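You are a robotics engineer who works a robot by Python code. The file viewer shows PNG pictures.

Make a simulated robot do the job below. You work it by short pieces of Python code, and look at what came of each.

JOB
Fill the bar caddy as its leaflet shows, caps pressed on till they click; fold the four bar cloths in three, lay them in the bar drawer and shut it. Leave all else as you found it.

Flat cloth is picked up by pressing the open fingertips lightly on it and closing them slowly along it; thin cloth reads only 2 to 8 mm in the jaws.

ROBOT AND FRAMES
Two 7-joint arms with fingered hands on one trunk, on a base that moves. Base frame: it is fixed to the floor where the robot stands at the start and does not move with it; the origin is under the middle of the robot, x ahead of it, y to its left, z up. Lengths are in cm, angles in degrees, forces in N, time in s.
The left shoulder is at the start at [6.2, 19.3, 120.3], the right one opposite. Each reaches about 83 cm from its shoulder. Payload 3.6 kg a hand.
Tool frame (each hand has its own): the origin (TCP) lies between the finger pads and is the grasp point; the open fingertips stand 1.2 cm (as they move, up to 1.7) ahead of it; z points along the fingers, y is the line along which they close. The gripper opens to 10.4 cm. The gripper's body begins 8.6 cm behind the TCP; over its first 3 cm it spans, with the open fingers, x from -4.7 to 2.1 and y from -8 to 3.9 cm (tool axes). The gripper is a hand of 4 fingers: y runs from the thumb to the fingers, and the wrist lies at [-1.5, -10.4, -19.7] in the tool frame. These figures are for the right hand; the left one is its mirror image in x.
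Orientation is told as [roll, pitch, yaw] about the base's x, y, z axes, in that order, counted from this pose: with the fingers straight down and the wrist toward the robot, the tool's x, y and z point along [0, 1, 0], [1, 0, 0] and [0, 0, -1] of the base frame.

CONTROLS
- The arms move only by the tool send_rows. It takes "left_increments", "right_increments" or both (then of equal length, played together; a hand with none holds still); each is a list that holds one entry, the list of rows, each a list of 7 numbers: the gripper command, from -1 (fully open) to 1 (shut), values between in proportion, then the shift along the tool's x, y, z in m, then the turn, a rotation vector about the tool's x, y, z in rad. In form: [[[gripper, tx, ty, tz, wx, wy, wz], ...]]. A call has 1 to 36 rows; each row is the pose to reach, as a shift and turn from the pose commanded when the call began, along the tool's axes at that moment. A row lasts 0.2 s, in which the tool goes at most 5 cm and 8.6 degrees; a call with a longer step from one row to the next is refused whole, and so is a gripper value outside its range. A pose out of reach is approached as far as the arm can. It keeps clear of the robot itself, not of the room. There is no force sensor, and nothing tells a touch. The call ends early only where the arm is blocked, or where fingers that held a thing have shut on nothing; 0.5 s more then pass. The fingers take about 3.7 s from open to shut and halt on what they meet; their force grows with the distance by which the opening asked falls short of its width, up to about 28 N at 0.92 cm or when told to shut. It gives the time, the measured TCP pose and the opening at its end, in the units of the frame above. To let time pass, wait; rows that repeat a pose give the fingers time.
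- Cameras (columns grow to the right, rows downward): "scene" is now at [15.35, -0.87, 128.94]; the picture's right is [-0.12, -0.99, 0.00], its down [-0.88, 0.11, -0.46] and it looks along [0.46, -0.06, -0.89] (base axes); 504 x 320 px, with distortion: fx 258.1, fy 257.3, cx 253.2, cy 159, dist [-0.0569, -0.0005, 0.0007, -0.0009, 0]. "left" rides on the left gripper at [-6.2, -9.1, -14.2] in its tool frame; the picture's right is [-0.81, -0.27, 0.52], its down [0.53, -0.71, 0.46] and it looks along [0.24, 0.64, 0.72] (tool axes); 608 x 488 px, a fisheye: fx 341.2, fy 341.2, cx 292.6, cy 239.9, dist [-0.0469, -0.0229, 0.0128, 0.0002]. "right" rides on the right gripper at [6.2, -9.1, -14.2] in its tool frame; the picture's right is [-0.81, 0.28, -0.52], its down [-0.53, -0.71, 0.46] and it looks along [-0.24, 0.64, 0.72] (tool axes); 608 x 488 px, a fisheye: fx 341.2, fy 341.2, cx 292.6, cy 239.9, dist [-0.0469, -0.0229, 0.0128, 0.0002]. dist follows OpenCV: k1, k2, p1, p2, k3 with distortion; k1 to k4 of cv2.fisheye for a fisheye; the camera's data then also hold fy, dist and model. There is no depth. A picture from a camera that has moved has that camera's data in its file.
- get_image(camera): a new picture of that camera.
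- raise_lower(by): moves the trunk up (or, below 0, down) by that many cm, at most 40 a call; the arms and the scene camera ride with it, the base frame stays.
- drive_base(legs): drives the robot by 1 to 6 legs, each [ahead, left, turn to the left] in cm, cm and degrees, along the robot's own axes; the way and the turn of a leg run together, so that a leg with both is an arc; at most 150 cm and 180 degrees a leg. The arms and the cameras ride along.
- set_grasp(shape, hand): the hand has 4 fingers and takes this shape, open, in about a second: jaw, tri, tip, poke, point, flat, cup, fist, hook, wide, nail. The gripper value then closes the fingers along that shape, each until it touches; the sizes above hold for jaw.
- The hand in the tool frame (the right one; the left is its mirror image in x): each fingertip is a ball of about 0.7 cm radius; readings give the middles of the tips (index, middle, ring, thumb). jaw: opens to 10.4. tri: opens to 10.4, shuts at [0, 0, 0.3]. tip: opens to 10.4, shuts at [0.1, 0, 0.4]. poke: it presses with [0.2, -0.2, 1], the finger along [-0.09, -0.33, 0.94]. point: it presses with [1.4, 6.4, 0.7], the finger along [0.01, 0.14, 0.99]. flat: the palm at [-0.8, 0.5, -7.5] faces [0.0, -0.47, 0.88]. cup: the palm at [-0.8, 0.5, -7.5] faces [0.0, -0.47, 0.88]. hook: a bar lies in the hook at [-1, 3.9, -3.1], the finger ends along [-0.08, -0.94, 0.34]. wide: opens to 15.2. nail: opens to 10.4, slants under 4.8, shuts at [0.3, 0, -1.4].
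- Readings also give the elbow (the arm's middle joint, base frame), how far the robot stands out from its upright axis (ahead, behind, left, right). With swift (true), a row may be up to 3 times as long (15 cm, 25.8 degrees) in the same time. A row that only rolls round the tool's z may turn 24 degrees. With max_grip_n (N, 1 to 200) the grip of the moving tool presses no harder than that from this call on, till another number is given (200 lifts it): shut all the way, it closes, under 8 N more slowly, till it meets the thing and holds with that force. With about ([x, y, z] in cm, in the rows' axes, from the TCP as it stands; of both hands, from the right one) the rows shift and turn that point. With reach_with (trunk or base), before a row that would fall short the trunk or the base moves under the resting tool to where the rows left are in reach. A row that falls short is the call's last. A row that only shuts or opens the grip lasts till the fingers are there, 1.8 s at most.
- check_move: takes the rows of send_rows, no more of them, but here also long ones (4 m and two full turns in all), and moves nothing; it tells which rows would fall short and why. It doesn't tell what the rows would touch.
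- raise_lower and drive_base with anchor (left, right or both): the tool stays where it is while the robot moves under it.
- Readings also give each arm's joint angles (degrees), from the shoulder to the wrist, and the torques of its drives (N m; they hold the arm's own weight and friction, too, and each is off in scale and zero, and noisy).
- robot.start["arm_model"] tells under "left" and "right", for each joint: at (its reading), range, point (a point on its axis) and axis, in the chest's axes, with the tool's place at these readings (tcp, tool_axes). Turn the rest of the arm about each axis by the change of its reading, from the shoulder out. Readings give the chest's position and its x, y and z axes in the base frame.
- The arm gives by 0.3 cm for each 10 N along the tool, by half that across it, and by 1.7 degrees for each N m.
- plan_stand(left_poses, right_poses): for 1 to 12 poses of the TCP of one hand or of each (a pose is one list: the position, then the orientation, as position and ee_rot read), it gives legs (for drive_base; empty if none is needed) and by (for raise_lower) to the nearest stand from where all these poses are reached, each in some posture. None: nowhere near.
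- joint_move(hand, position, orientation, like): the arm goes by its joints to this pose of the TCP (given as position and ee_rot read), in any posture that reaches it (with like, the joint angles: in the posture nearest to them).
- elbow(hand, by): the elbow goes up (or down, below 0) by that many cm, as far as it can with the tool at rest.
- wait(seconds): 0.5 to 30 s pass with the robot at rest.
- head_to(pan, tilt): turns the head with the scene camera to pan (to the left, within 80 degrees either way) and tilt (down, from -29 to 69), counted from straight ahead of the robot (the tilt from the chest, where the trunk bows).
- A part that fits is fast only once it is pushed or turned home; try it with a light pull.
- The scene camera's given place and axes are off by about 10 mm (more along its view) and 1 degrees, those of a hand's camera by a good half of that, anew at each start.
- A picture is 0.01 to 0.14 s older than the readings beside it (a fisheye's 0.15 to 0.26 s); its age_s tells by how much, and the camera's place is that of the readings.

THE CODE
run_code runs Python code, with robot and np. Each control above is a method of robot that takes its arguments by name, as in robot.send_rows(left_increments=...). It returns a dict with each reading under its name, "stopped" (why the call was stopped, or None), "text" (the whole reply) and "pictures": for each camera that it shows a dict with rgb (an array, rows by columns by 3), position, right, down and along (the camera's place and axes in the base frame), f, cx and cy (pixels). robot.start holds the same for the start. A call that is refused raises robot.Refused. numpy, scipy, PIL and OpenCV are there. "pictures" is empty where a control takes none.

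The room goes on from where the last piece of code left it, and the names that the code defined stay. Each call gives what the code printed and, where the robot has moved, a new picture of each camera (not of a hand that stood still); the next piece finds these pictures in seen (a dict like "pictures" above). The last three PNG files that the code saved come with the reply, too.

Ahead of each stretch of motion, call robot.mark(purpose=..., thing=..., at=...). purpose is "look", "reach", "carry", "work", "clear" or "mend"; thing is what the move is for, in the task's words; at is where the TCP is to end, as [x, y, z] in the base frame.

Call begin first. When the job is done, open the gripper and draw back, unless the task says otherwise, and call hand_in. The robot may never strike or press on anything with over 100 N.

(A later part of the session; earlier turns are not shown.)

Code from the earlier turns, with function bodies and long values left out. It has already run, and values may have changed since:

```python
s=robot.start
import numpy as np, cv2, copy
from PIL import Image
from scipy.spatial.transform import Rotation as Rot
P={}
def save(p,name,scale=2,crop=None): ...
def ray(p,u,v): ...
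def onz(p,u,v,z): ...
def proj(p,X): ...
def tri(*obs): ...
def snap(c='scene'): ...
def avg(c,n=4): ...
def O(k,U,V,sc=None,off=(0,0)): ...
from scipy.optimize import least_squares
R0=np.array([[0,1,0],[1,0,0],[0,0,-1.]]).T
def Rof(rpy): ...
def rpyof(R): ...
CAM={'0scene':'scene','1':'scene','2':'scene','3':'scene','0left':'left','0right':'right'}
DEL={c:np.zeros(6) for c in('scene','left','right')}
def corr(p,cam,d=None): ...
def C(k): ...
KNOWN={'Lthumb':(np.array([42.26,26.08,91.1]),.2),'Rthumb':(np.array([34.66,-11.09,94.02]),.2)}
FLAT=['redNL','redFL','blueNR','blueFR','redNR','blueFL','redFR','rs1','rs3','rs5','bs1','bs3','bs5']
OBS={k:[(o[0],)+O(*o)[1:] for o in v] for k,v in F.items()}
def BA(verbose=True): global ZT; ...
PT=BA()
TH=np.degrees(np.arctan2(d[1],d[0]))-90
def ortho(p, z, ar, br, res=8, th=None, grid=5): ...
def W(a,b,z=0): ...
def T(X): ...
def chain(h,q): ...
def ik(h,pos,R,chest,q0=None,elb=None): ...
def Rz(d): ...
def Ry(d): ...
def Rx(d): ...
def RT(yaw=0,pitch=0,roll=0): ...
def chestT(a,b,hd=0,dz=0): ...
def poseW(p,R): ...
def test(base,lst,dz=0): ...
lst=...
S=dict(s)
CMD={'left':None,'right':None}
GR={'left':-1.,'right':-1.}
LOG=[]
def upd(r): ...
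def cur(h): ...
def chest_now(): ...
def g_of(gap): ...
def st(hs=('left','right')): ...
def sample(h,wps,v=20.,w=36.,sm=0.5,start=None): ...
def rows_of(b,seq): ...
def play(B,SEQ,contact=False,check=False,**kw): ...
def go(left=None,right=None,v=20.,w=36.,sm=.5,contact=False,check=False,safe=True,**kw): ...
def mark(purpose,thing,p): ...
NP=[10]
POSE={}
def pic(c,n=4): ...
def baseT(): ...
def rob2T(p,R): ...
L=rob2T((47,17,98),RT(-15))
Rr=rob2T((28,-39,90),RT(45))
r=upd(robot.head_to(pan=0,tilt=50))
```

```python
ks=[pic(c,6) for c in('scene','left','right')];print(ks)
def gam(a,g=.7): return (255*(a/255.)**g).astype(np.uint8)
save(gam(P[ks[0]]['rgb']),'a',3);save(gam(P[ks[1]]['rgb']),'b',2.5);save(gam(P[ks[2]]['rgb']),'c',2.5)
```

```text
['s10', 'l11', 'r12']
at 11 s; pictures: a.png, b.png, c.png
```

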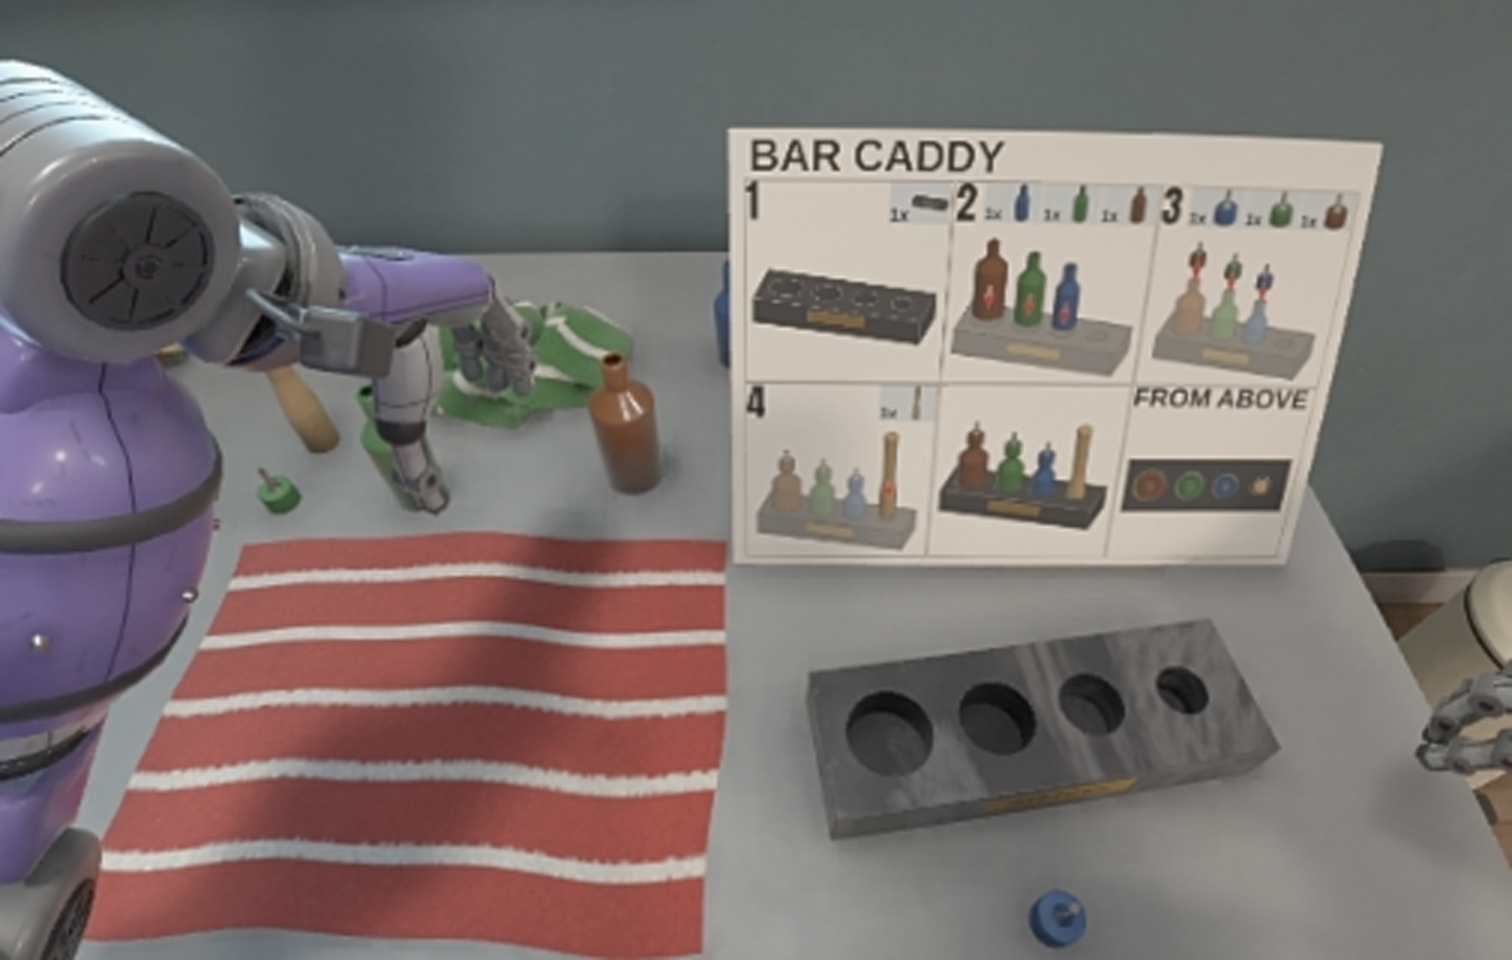

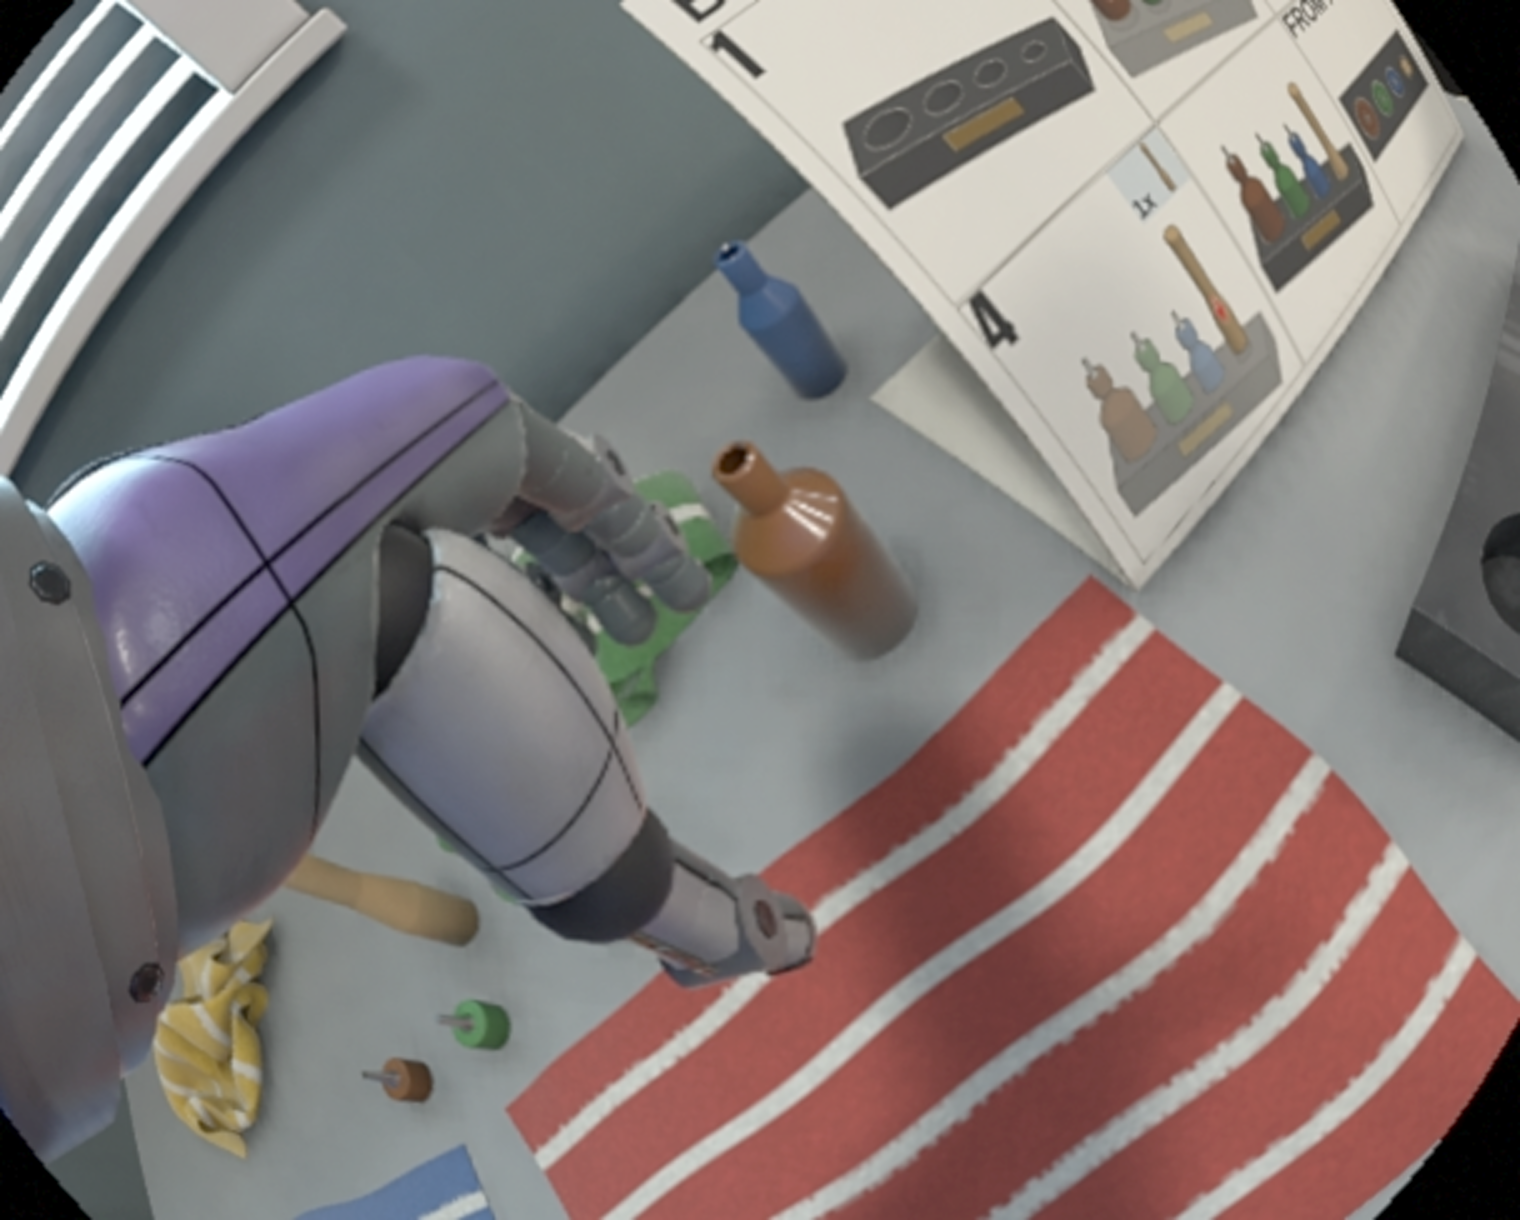

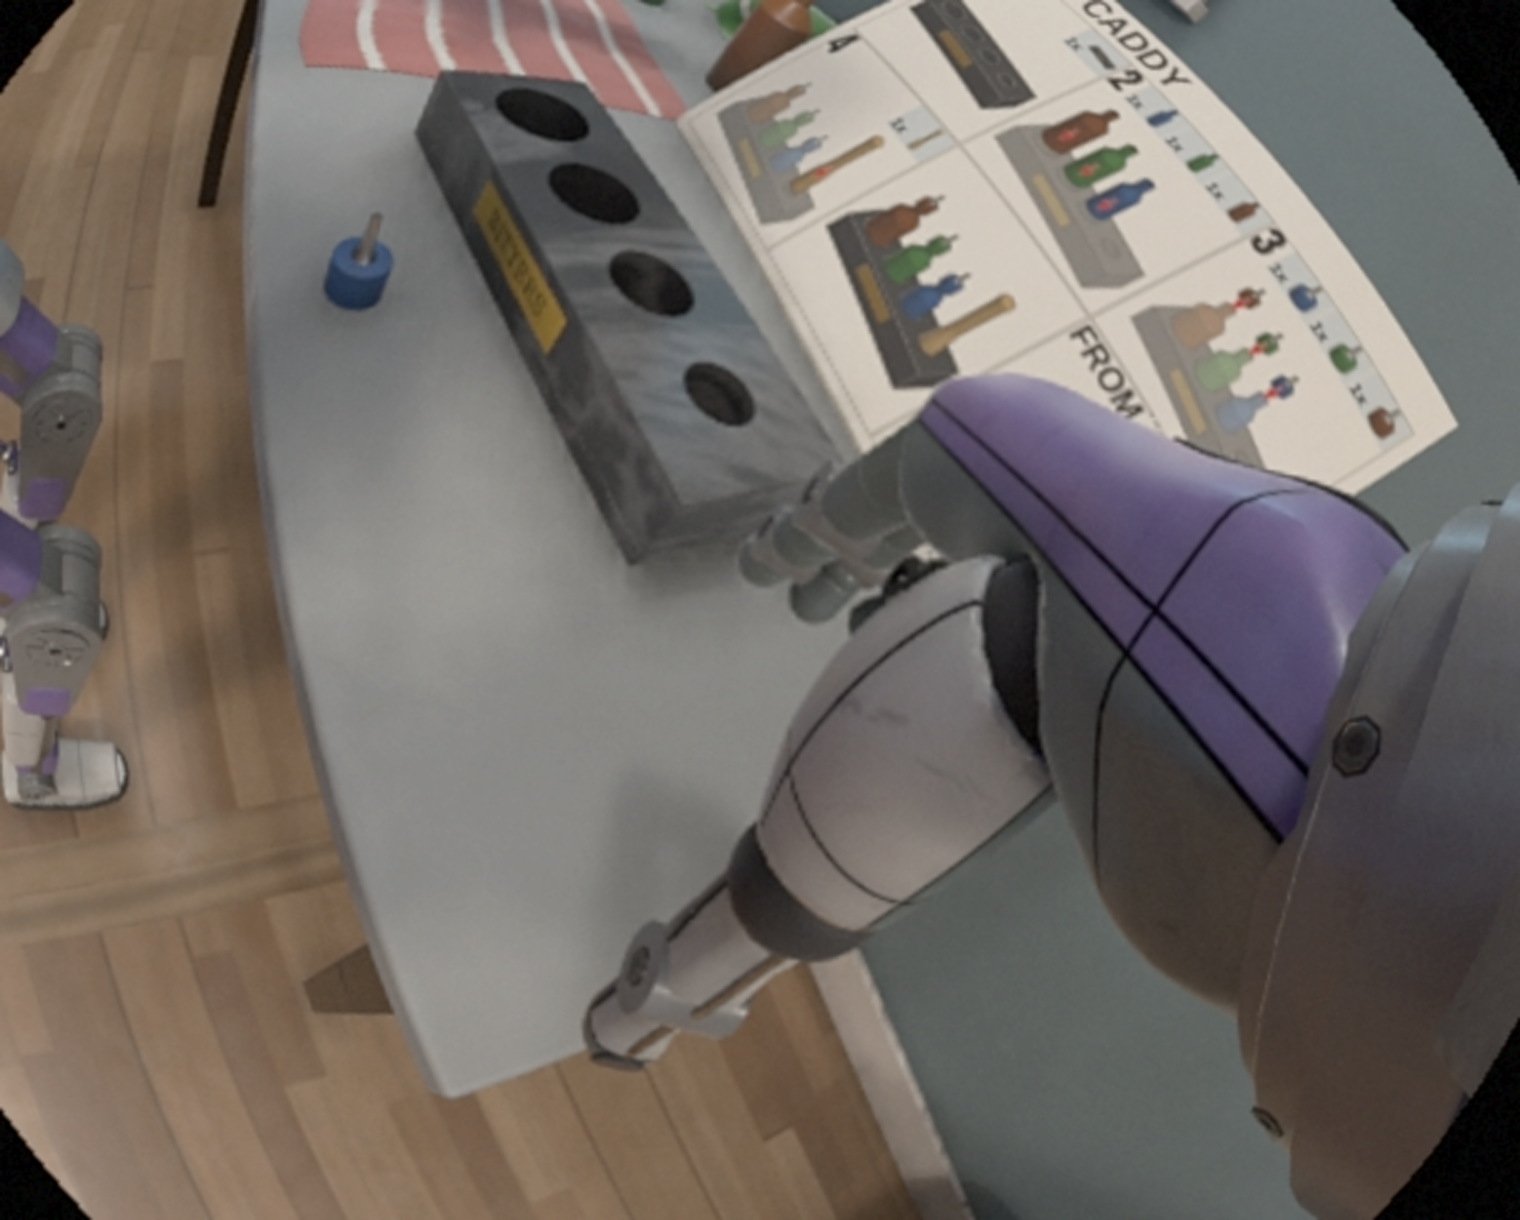

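```python
def add(k,d,sc=None,off=(0,0)):
    for n,(U,V) in d.items():
        OBS.setdefault(n,[]);OBS[n]=[o for o in OBS[n] if o[0]!=k]+[(k,)+O(k,U,V,sc,off)[1:]]
add('s10',{'redFL':(243,546),'redFR':(726,542),'redNR':(701,952),'rs5':(230,583),'rs3':(164,711),'grcap tip':(262,470),'brbot top':(613,360),'leaf TL':(727,128),'leaf TR':(1383,143),'leaf BL':(733,565),'leaf BR':(1286,566),'blcap tip':(1075,908),
'caddy NR top':(1280,748),'cFL':(808,673),'cFR':(1210,619),'cNL':(830,820),'cNLb':(833,840),'h1':(890,732),'h2':(997,719),'h3':(1091,704),'h4':(1182,690),'rr5':(725,578),'rr4':(725,637),'rr3':(725,704),'rr2':(717,779),'rr1':(704,866),'lx1':(939,383),'lx2':(1133,384)})
add('l11',{'redFL':(506,1110),'redFR':(1092,576),'rs5':(541,1164),'blueFR':(465,1145),'grcap tip':(441,1020),'brcap tip':(365,1076),'brbot top':(735,461),'blbot top':(730,254),'leaf TL':(620,5),'leaf BL':(1138,589),'leaf BR':(1465,137),'cFLb':(1395,654),'cFL':(1414,608),'rr5':(1148,623),'rr4':(1235,688),'rr3':(1323,760),'rr2':(1403,852),'rr1':(1470,944),'lx1':(1157,122),'lx2':(1277,13)})
add('r12',{'redNR':(305,65),'leaf TR':(1459,425),'leaf BL':(677,122),'blcap tip':(376,215),'caddy NR top':(682,507),'caddy NR bot':(631,563),'cFL':(586,83),'cNL':(441,71),'cNLb':(415,132),'h1':(542,114),'h2':(594,193),'h3':(651,283),'h4':(719,394),'rr5':(656,114),'rr1':(376,68),'lx1':(966,144),'lx2':(1092,316)})
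add('2',{'leaf TR':(1061,240),'leaf BL':(681,568),'leaf BR':(1076,526),'h4':(1006,590),'h3':(945,604),'cFR':(1019,549)})
OBS.pop('cFLb');OBS.pop('drawer side')
FLAT+=['rr1','rr2','rr3','rr4','rr5']
STAND={k:0 for k in['0scene','1','2','3','0left','0right']}   # others: current stand
SD={0:np.zeros(3)}
def corr2(k,D=None,sd=None):
    q=corr(P[k],CAM[k],None if D is None else D[CAM[k]])
    if k in STAND:
        d=(SD if sd is None else sd)[STAND[k]];R=Rz(d[2])
        q['position']=R@q['position']+[d[0],d[1],0]
        for n in('right','down','along'):q[n]=R@q[n]
    return q
def C(k): return corr2(k)
KST={'Lthumb':0,'Rthumb':0}
def BA(show=()):
    global ZT,PT
    names=[n for n in OBS if len(OBS[n])>1 or n in KNOWN]
    X0=np.array([KNOWN[n][0] if n in KNOWN else tri(*[(C(k),u,v) for k,u,v in OBS[n]])[0] for n in names])
    cams=['scene','left','right'];sts=list(SD);n0=19+3*len(sts)
    x0=np.r_[np.concatenate([DEL[c] for c in cams]),79.7,np.concatenate([SD[i] for i in sts]),X0.ravel()]
    byp={}
    for i,n in enumerate(names):
        for k,u,v in OBS[n]: byp.setdefault(k,[]).append((i,u,v))
    def res(x,det=False):
        D={c:x[6*i:6*i+6] for i,c in enumerate(cams)};sd={c:x[19+3*i:22+3*i] for i,c in enumerate(sts)};X=x[n0:].reshape(-1,3);r=[]
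        for k,l in byp.items():
            l=np.array(l);e=proj(corr2(k,D,sd),X[l[:,0].astype(int)])-l[:,1:]
            if det:
                for a,b in zip(l,e):
                    if np.linalg.norm(b)>1.3: print('  big',k,names[int(a[0])],b)
            r.append(e.ravel()/.5)
        r.append(D['scene']/np.array([.7,.7,1.3,.7,.7,.7]))
        for c in cams[1:]: r.append(D[c]/np.array([.35,.35,.55,.45,.45,.45]))
        for c in sts: r.append(sd[c]/[.7,.7,.5])
        for i,n in enumerate(names):
            if n in KNOWN:
                Y=KNOWN[n][0]
                if n in KST: d=sd[KST[n]];Y=Rz(d[2])@Y+[d[0],d[1],0]
                r.append((X[i]-Y)/KNOWN[n][1])
            if n in FLAT: r.append([(X[i,2]-x[18])/.1])
        return np.concatenate(r)
    so=least_squares(res,x0,loss='soft_l1',f_scale=2,max_nfev=25)
    res(so.x,True)
    sg=np.sqrt(np.diag(np.linalg.inv(so.jac.T@so.jac)))
    for i,c in enumerate(cams): DEL[c]=so.x[6*i:6*i+6]; print(c,DEL[c],'+-',sg[6*i:6*i+6])
    for i,c in enumerate(sts): SD[c]=so.x[19+3*i:22+3*i];print('stand',c,SD[c])
    ZT=so.x[18];print('Zflat',ZT,'+-',sg[18],'rms',np.sqrt(np.mean(so.fun**2)))
    PT={n:T(so.x[n0+3*i:n0+3+3*i]) for i,n in enumerate(names)}
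    for n in show: print(n,PT[n])
BA(['h1','h2','h3','h4','cFL','cFR','cNL','caddy NR top','caddy NR bot','cNLb','brbot top','grbot top','blbot top','brcap tip','grcap tip','blcap tip','mud top','leaf TL','leaf TR','leaf BL'])
```

```text
big 0left brcap tip [-1.36  0.08]
  big r12 lx1 [-1.57  0.19]
scene [-0.76  0.36  2.09 -0.13 -0.65 -0.28] +- [0.09 0.09 0.08 0.07 0.06 0.04]
left [ 0.31  0.41 -0.17 -0.3   0.34 -0.03] +- [0.1  0.09 0.1  0.08 0.11 0.06]
right [ 0.25 -0.02  0.22 -0.1   0.1  -0.63] +- [0.07 0.11 0.1  0.12 0.09 0.05]
stand 0 [-0.19  0.07  0.06]
Zflat 79.85670796567366 +- 0.13931331156178672 rms 0.6774197713987354
h1 [62.64 -8.53 84.22]
h2 [ 63.55 -15.09  84.23]
h3 [ 64.39 -21.01  84.24]
h4 [ 65.2  -26.97  84.27]
cFL [66.52 -3.83 84.16]
cFR [ 70.14 -30.44  84.42]
cNL [57.78 -4.81 83.92]
caddy NR top [ 61.43 -31.82  84.2 ]
caddy NR bot [ 61.43 -31.78  80.21]
cNLb [57.68 -5.23 80.09]
brbot top [86.65  9.83 92.11]
grbot top [84.69 27.41 91.06]
blbot top [100.99   1.87  90.29]
brcap tip [83.59 46.23 83.5 ]
grcap tip [83.44 38.83 83.47]
blcap tip [ 53.15 -17.54  83.81]
mud top [90.54 37.86 96.44]
leaf TL [ 92.44   1.3  106.3 ]
leaf TR [ 92.11 -40.76 106.46]
leaf BL [77.37  1.23 80.13]
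at 11 s; pictures: none, as the robot has not moved
```

```python
def Wn(X):
    X=np.atleast_2d(X);return X@Rz(TH).T
def circ(c,r,n=48,R=np.eye(3)):
    t=np.linspace(0,2*np.pi,n);return np.array(c)+np.stack([r*np.cos(t),r*np.sin(t),0*t],1)@R.T
def view(k,ctr,half,curves=(),size=600,g=.7,pts=()):
    p=C(k);uv=proj(p,Wn(ctr))[0] if len(ctr)==3 else np.array(ctr,float)
    sc=size/(2*half);M=np.array([[sc,0,size/2-sc*uv[0]],[0,sc,size/2-sc*uv[1]]])
    im=cv2.warpAffine(gam(p['rgb'],g),M,(size,size),flags=cv2.INTER_CUBIC)
    for c in curves:
        q=proj(p,Wn(c))@M[:,:2].T+M[:,2]
        for x in q: cv2.circle(im,(int(round(x[0])),int(round(x[1]))),1,(255,255,0),-1)
    for c in pts:
        x=(proj(p,Wn(c))@M[:,:2].T+M[:,2])[0];cv2.drawMarker(im,(int(round(x[0])),int(round(x[1]))),(0,255,255),cv2.MARKER_CROSS,10,1)
    cv2.putText(im,k,(3,14),0,.5,(255,255,255),1)
    VIEWS.append((k,M));return im
VIEWS=[]
def vo(i,x,y):
    k,M=VIEWS[i];return (k,(x-M[0,2])/M[0,0],(y-M[1,2])/M[1,1])
def sheet(ims,name='a',cols=3):
    while len(ims)%cols and len(ims)>cols: ims=ims+[np.zeros_like(ims[0])]
    Image.fromarray(np.vstack([np.hstack(ims[i:i+cols]) for i in range(0,len(ims),cols)])).save(name+'.png')
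def bottle(c,r,hb,hs,ht,rn,R=np.eye(3)):
    c=np.array(c,float);return [circ(c+R@[0,0,z],rr,40,R) for z,rr in((0,r),(hb,r),(hs,rn),(ht,rn))]
Z=79.7
br=bottle((86.65,9.83,Z),2.3,8.2,10.2,12.4,.85);bl=bottle((101,1.87,Z),1.8,6.8,8.4,10.6,.85);gr=bottle((84.7,27.4,Z),2.05,7.5,9.3,11.4,.85)
H=[circ(PT['h1'],2.65),circ(PT['h2'],2.3),circ(PT['h3'],2.0),circ(PT['h4'],1.55)]
sheet([view('l11',(86.65,9.83,87),60,br,500),view('s10',(86.65,9.83,87),32,br,500),view('l11',(101,1.87,85),45,bl,500),view('0right',(84.7,27.4,86),40,gr,500),view('s10',PT['h2']+[0,2,0],42,H,500),view('s10',PT['h3']+[0,-3,0],42,H,500)])
```

```text
at 11 s; pictures: a.png
```

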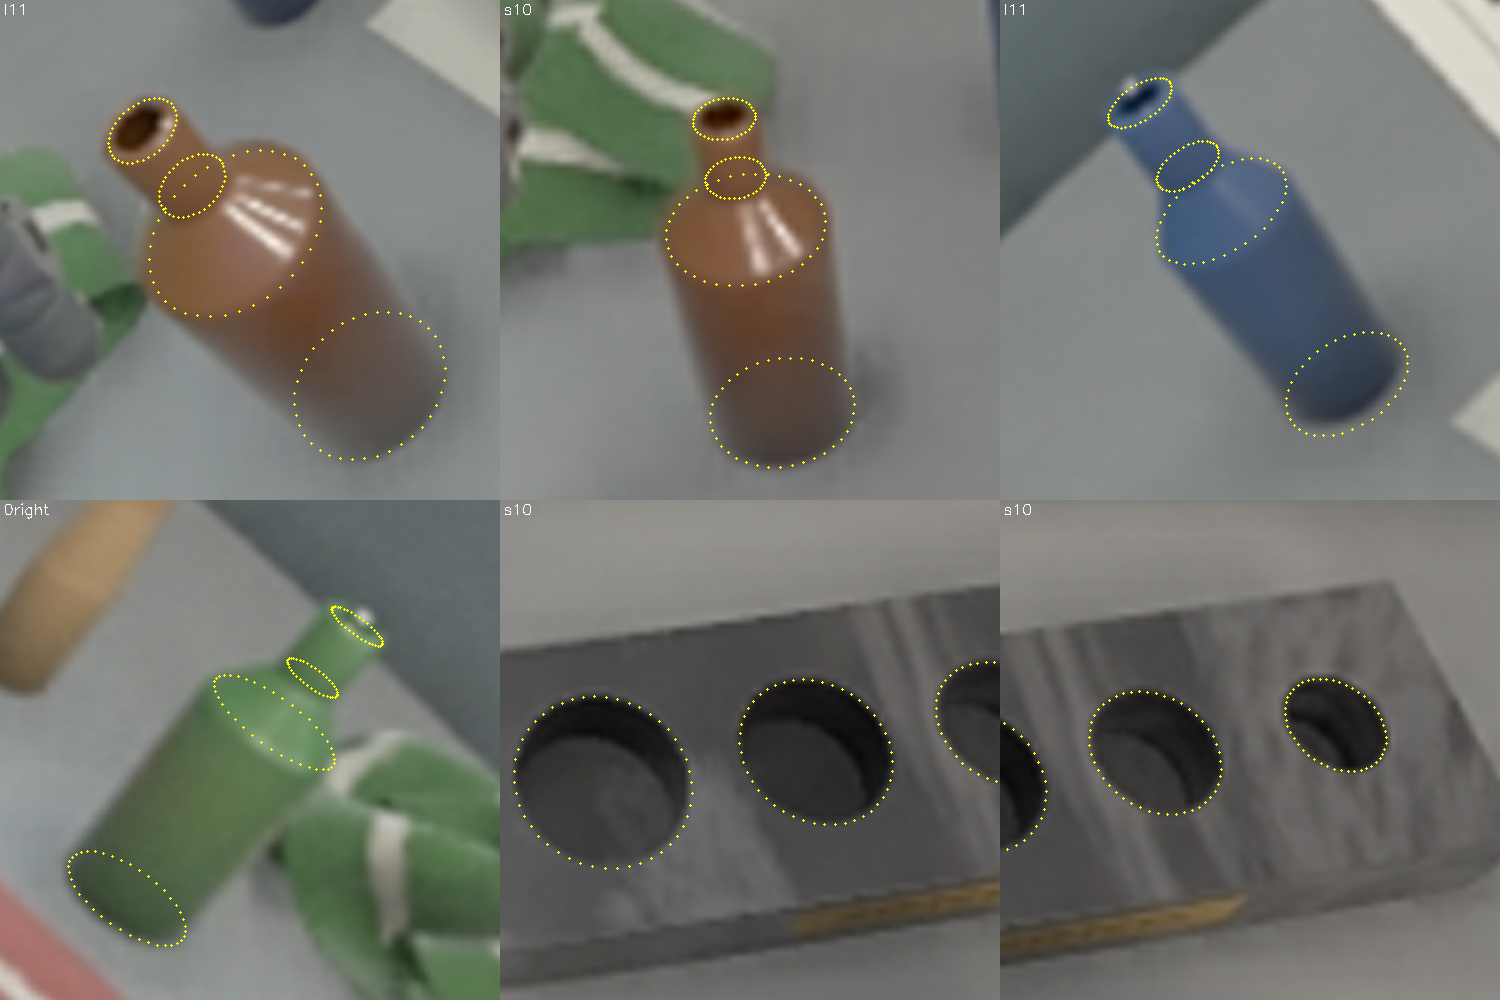

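```python
def shape(h,sh):
    upd(robot.set_grasp(shape=sh,hand=h));GR[h]=-1.;print(S[h+'_fingertips'])
def tcp_for(X,R,off): return np.array(X,float)-R@np.array(off,float)
R1=RT(-20);g=tcp_for((86.65,9.85,86.5),R1,(.2,0,0))
mark('reach','brown bottle',g)
shape('left','tri')
go(left=[(g+[-2,.8,9],R1,8.5),(g+[0,0,6.5],R1,8),(g,R1,7.4,10)])
print(S['left_fingertips'])
ks=[pic(c) for c in('left','scene')];print(ks)
br=bottle((86.65,9.85,Z),2.45,8.2,10.2,12.4,.95)
sheet([view(ks[0],g,170,br,750),view(ks[1],g,70,br,750)])
```

```text
[[-0.85, 5.75, 0.32], [0.92, 5.92, 0.36], [2.5, -0.74, -5.11], [0.0, -5.91, 0.26]]
11 rows: every row is in reach
["left joints allow a turn about the tool's z of: [90.0, -130.0]"]
left [86.56  9.65 86.46] ypr [-19.7   0.1   0.1] gap 7.72 q [ 59.  19. -26.  91.  27. -77.   8.] elb [52. 26. 97.]
[[-0.95, 4.45, 0.43], [0.86, 4.48, 0.41], [2.49, -0.66, -5.47], [0.1, -4.55, 0.31]]
['l13', 's14']
at 15 s; pictures: scene, left, a.png
```

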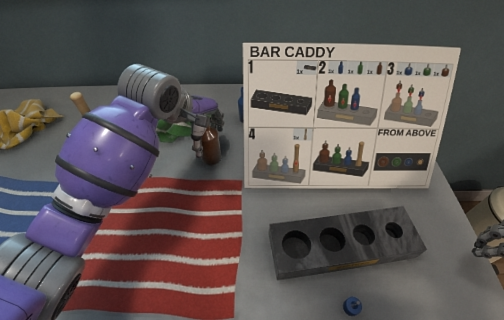

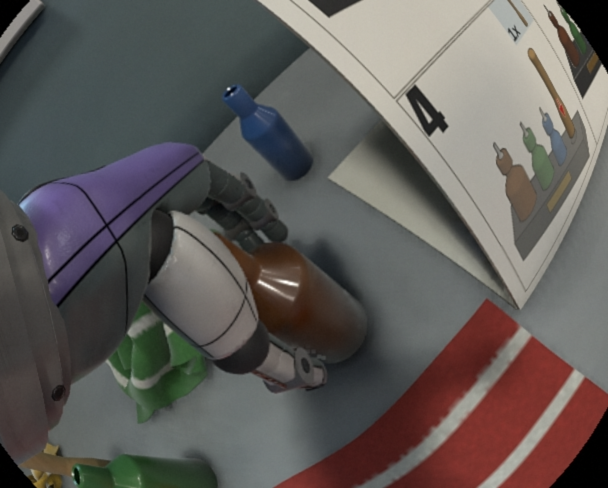

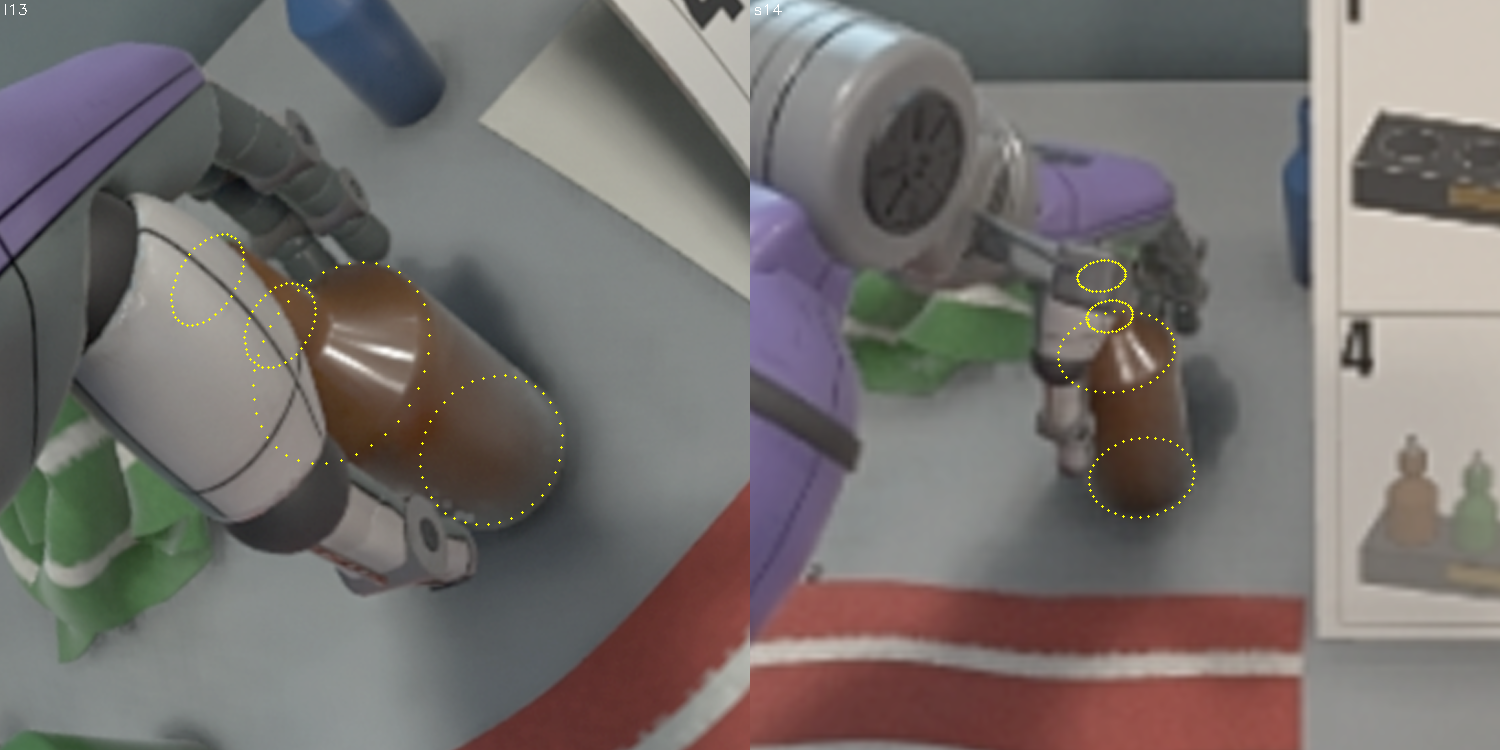

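```python
def grip(h,gap,n=None,rows=1,hold=False):
    kw={} if n is None else {'max_grip_n':n}
    g=g_of(gap);G=np.linspace(GR[h],g,rows+1)[1:]
    r=upd(robot.send_rows(**{h+'_increments':[[[float(x),0,0,0,0,0,0] for x in G]]},**kw));GR[h]=g
    print(h,'gap',S[h+'_finger_gap'],S[h+'_fingertips'])
grip('left',0,15)
kb=pic('left')
R2=RT(-25);t=tcp_for(PT['h1']*[1,1,0]+[0,0,85.2+6.8],R2,(0,0,0))
mark('carry','brown bottle',t-[0,0,4.2])
p,_=cur('left')
go(left=[(p+[0,0,4],R1,None,12),(p+[-5,0,7.5],R1),(t+[2,3,2],R2),(t,R2,None,12)])
print(S['left_fingertips'])
ks=[pic(c) for c in('left','scene','right')];print(ks)
p,R=cur('left');b0=p+R@[0,0,6.8]
br=bottle(b0,2.45,8.2,10.2,12.4,.95)
H=[circ(PT['h1'],2.62),circ(PT['h2'],2.3),circ(PT['h3'],2.0),circ(PT['h4'],1.55)]
sheet([view(ks[0],b0,110,br+H,750),view(ks[1],b0,50,br+H,750),view(ks[2],b0,60,br+H,750),view(kb,(86.65,9.85,82),110,bottle((86.65,9.85,Z),2.45,8.2,10.2,12.4,.95),750)],cols=2)
```

```text
left gap 3.84 [[-0.97, 2.36, 0.37], [0.89, 2.25, 0.44], [2.42, -0.67, -6.08], [-0.06, -3.38, 0.27]]
14 rows: every row is in reach
["left joints allow a turn about the tool's z of: [250.0, -10.0]"]
left [62.6  -8.43 92.01] ypr [-25.1  -0.2   0. ] gap 3.92 q [  60.   12.  -62.  132.   13. -107.   48.] elb [52. 21. 95.]
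[[-0.77, 2.45, 0.41], [0.89, 2.25, 0.44], [2.55, -0.44, -6.62], [-0.11, -3.38, 0.31]]
['l16', 's17', 'r18']
at 20 s; pictures: scene, left, a.png
```

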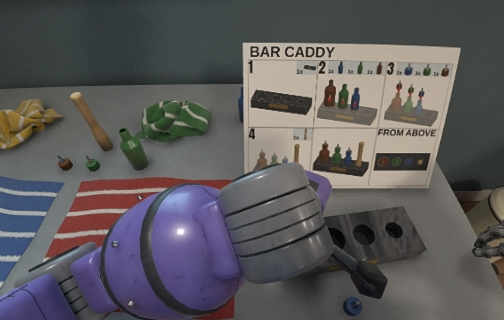

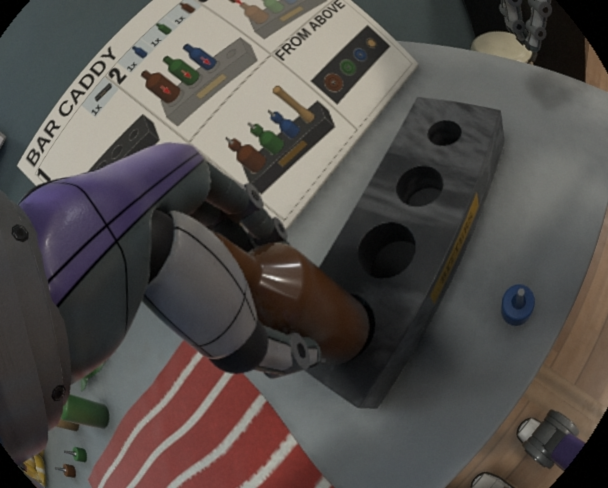

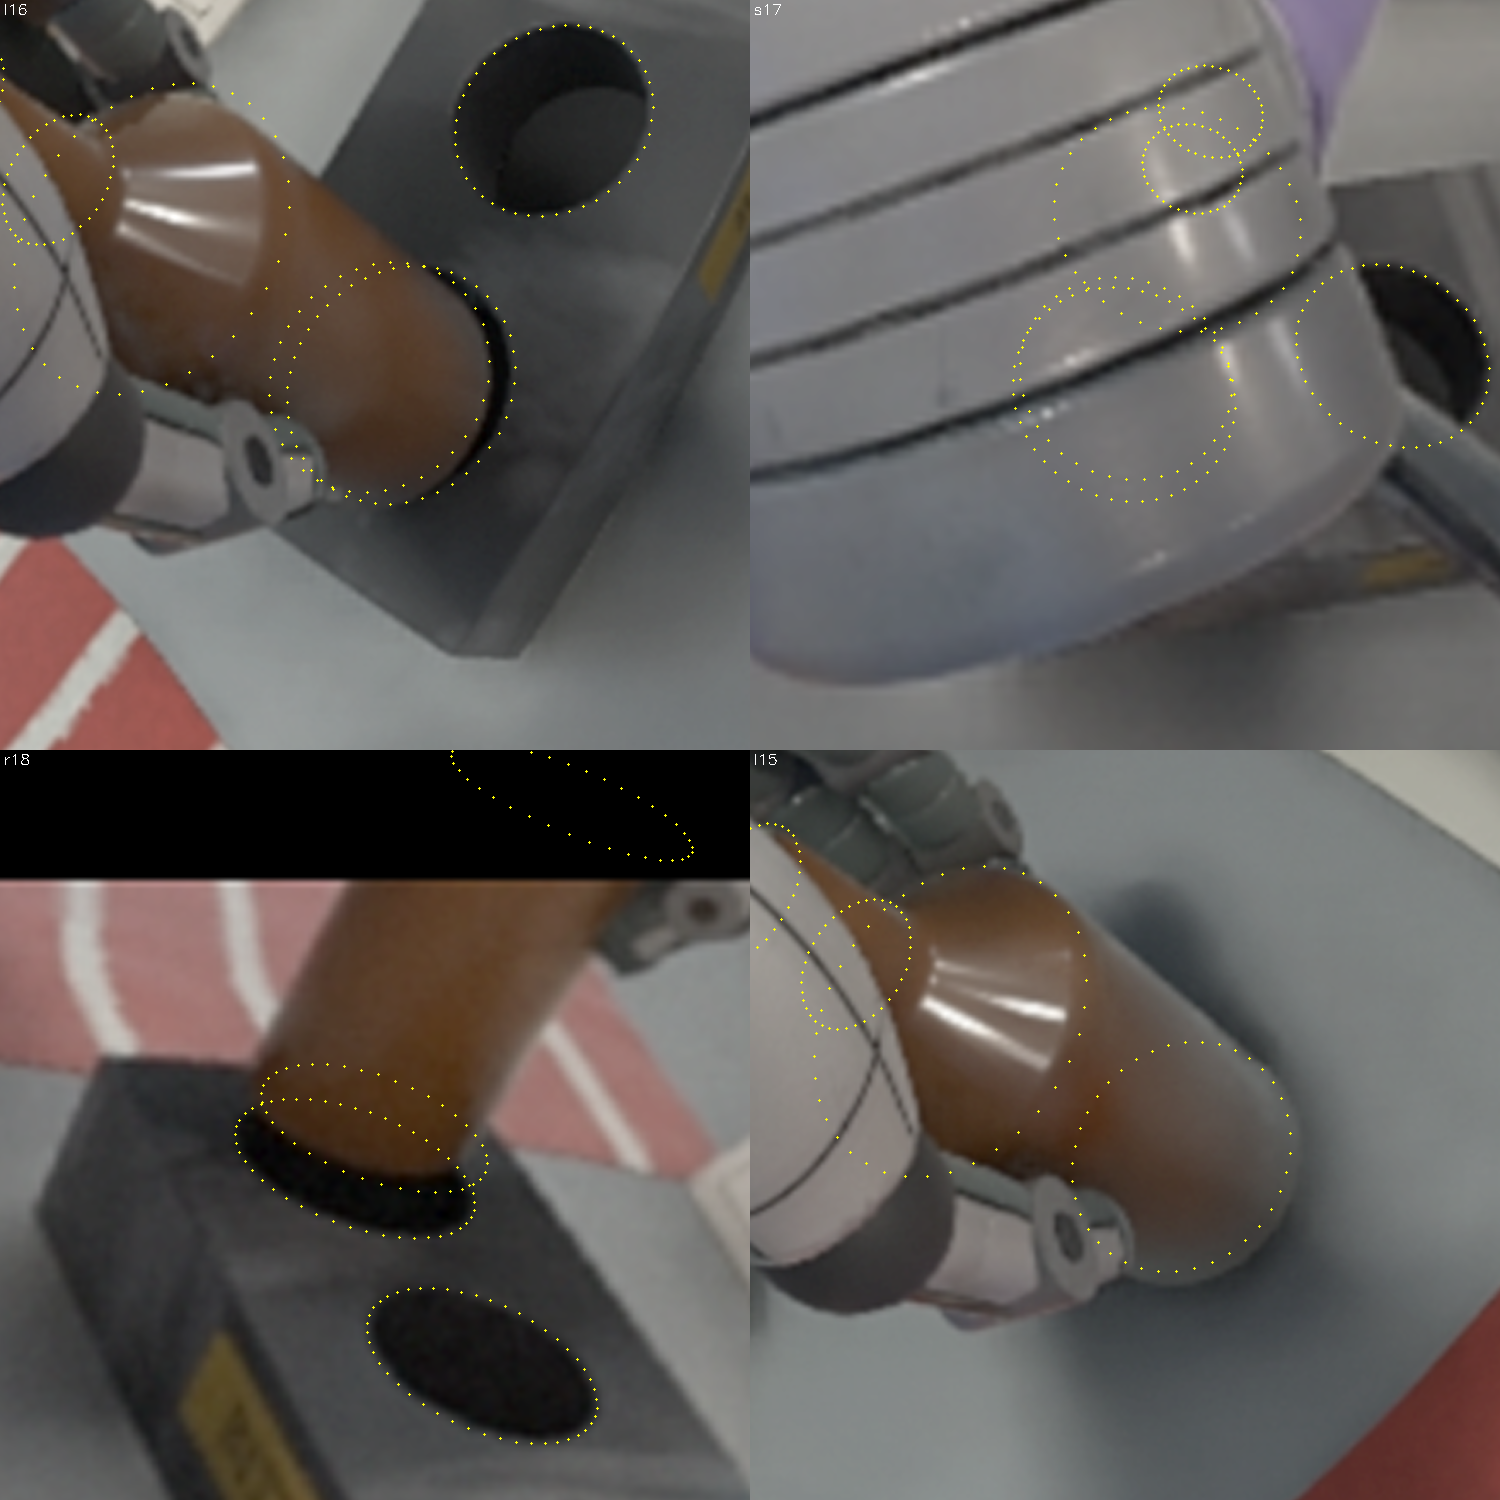

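```python
def rayT(k,u,v):
    o,d=ray(C(k),u,v);return T(o),T(d)
def sd_ray(o,d,c,R,prof):
    # least signed distance of a ray to a solid of revolution (profile: (r,z) polyline, convex parts)
    o=R.T@(o-c);d=R.T@d;t0=-o@d
    t=t0+np.linspace(-14,14,1400);X=o+t[:,None]*d;r=np.hypot(X[:,0],X[:,1]);z=X[:,2]
    rr,h=prof;a=r-rr;b=np.maximum(-z,z-h)
    return (np.where((a>0)&(b>0),np.hypot(a,b),np.maximum(a,b))).min()
def fitcyl(obs,c0,r,h,fitr=True,tilt=3.,zs=.3,rim=()):
    rs=[rayT(*o) for o in obs];rr=[rayT(*o) for o in rim]
    def f(x):
        R=Rot.from_rotvec(np.radians([x[3],x[4],0])).as_matrix();e=[sd_ray(o,d,x[:3],R,(x[5],h))/.05 for o,d in rs]
        for o,d in rr:
            o2=R.T@(o-x[:3]);d2=R.T@d;X=o2+d2*(h-o2[2])/d2[2];e.append((np.hypot(X[0],X[1])-x[5])/.1)
        return np.r_[e,(x[:2]-c0[:2])/1.,(x[2]-c0[2])/zs,x[3:5]/tilt,(x[5]-r)/(.1 if fitr else .01)]
    so=least_squares(f,np.r_[c0,0,0,r],diff_step=None,x_scale=[1,1,1,5,5,1],loss='soft_l1')
    sg=np.sqrt(np.diag(np.linalg.inv(so.jac.T@so.jac)))
    print('fit',so.x,'+-',sg,'res',(so.fun[:len(rs)]*.05).round(2))
    return so.x[:3],Rot.from_rotvec(np.radians([so.x[3],so.x[4],0])).as_matrix(),so.x[5]
ob=[vo(-2,x,y-750) for x,y in[(348,888),(300,985),(258,1065),(246,1105),(275,1137),(330,1161),(400,1177),(440,1172),(470,1130),(545,1015),(588,950)]]
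ob+=[vo(-4,x,y) for x,y in[(250,130),(330,195),(420,268),(470,315),(492,375),(475,445),(430,492),(380,503)]]
c,Rb,rb=fitcyl(ob,b0,2.45,8.2,rim=[vo(-4,*q) for q in[(254,166),(262,218),(247,283)]])
print(PT['h1'],R.T@(c-p))
br=bottle(c,rb,8.2,10.2,12.4,.95,Rb)
sheet([view(ks[0],b0,110,br+H,750),view(ks[2],b0,60,br+H,750)])
```

```text
fit [62.06 -8.36 85.24 -0.59  1.81  2.27] +- [0.04 0.05 0.05 0.58 0.72 0.02] res [ 0.13 -0.03 -0.08  0.07  0.1  -0.   -0.02 -0.   -0.01 -0.   -0.02  0.05  0.05  0.05 -0.03 -0.06 -0.03  0.03 -0.01]
[62.64 -8.53 84.22] [-0.16 -0.54  6.76]
at 20 s; pictures: a.png
```

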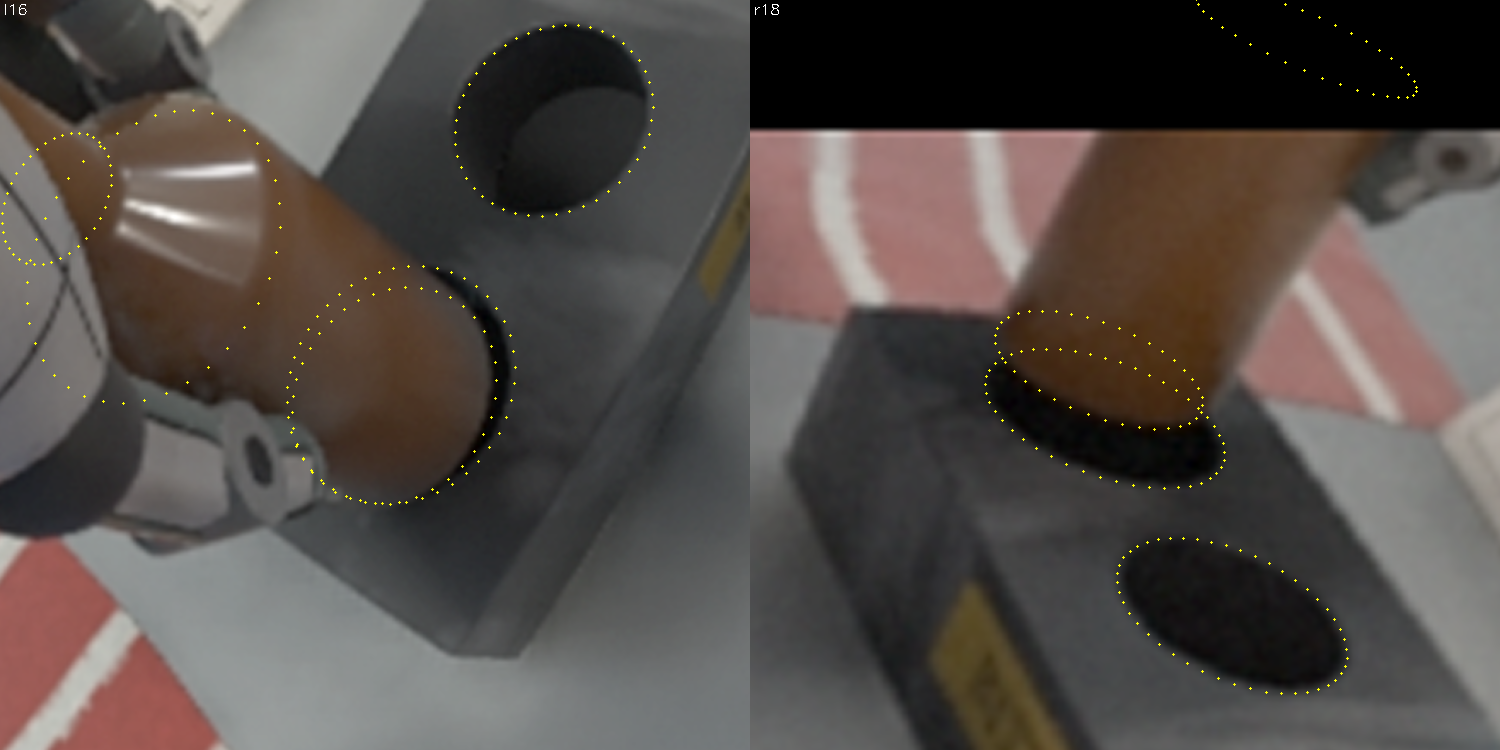

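```python
for q in[(513,150),(545,103),(600,88),(635,95)]:
    o,d=rayT(*vo(-2,*q));zz=np.arange(79,83,.02);X=o+np.outer((zz-o[2])/d[2],d)
    print(zz[np.argmin(abs(np.hypot(*(X[:,:2]-PT['h2'][:2]).T)-2.28))],end=' ')
p,R=cur('left');dl=np.array([62.57-62.08,-8.52+8.38,0])
go(left=[(p+dl+[0,0,-.4],R,None,3),(p+dl+[0,0,-.6],R,None,1),(p+dl+[0,0,-3.2],R,None,3)],sm=.3)
ks=[pic(c) for c in('left','right')]
p2,R2_=cur('left');c2=c+p2-p
br=bottle(c2,2.4,8.2,10.2,12.4,.95,Rb)
sheet([view(ks[0],b0,130,br+H,750),view(ks[1],b0,70,br+H,750)])
```

```text
80.87999999999963 81.21999999999956 81.09999999999958 81.07999999999959 8 rows: every row is in reach
["left joints allow a turn about the tool's z of: [240.0, -20.0]"]
left [63.08 -8.54 88.8 ] ypr [-25.1  -0.1   0. ] gap 3.87 q [  57.   14.  -64.  129.   10. -101.   48.] elb [50. 22. 95.]
at 22 s; pictures: scene, left, a.png
```

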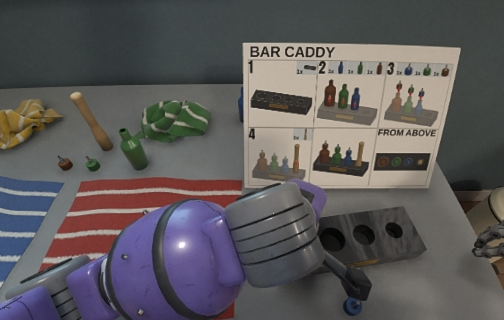

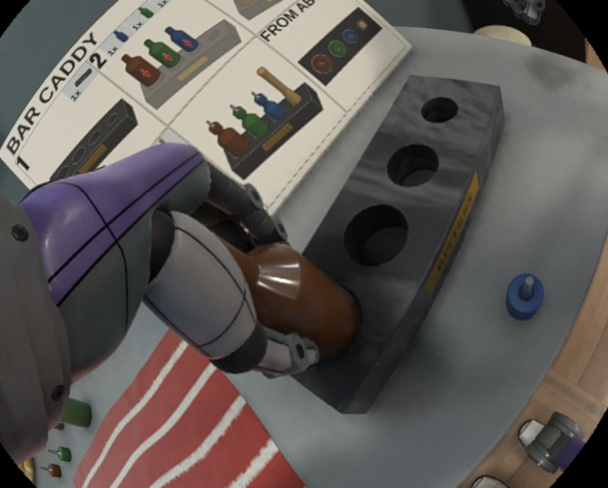

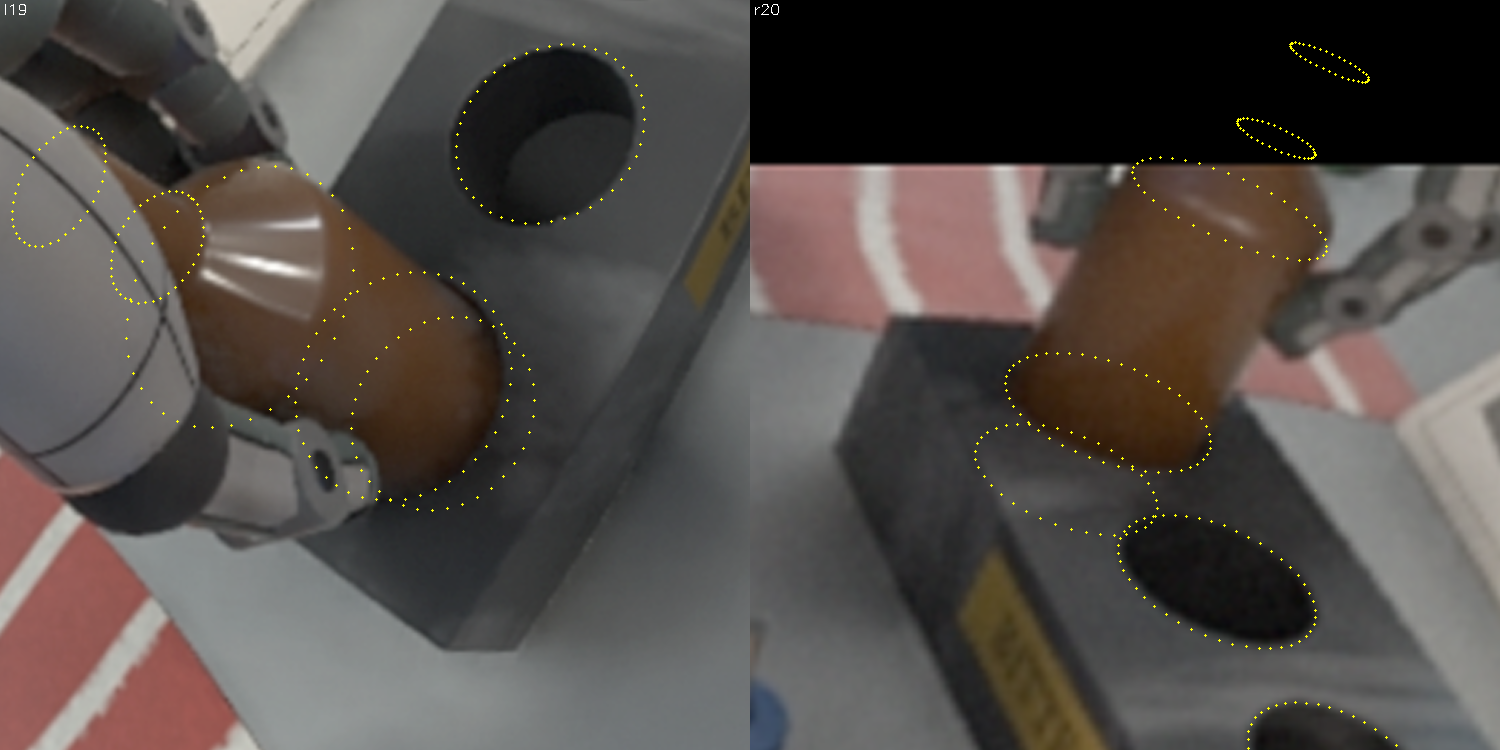

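```python
bl=bottle((101.3,1.87,Z),1.85,6.8,8.4,10.6,.95);gr=bottle((84.7,27.4,Z),2.15,7.5,9.3,11.4,.95)
sheet([view('l13',(101,1.87,85),55,bl,500),view('l11',(101,1.87,85),45,bl,500),view('s17',(101,1.87,85),28,bl,500),view('s17',(84.7,27.4,85),28,gr,500),view('l13',(84.7,27.4,86),85,gr,500),view('0right',(84.7,27.4,86),40,gr,500)])
save(gam(P['l16']['rgb']),'b',2.5);save(gam(P['l13']['rgb']),'c',2.5)
```

```text
at 22 s; pictures: a.png, b.png, c.png
```

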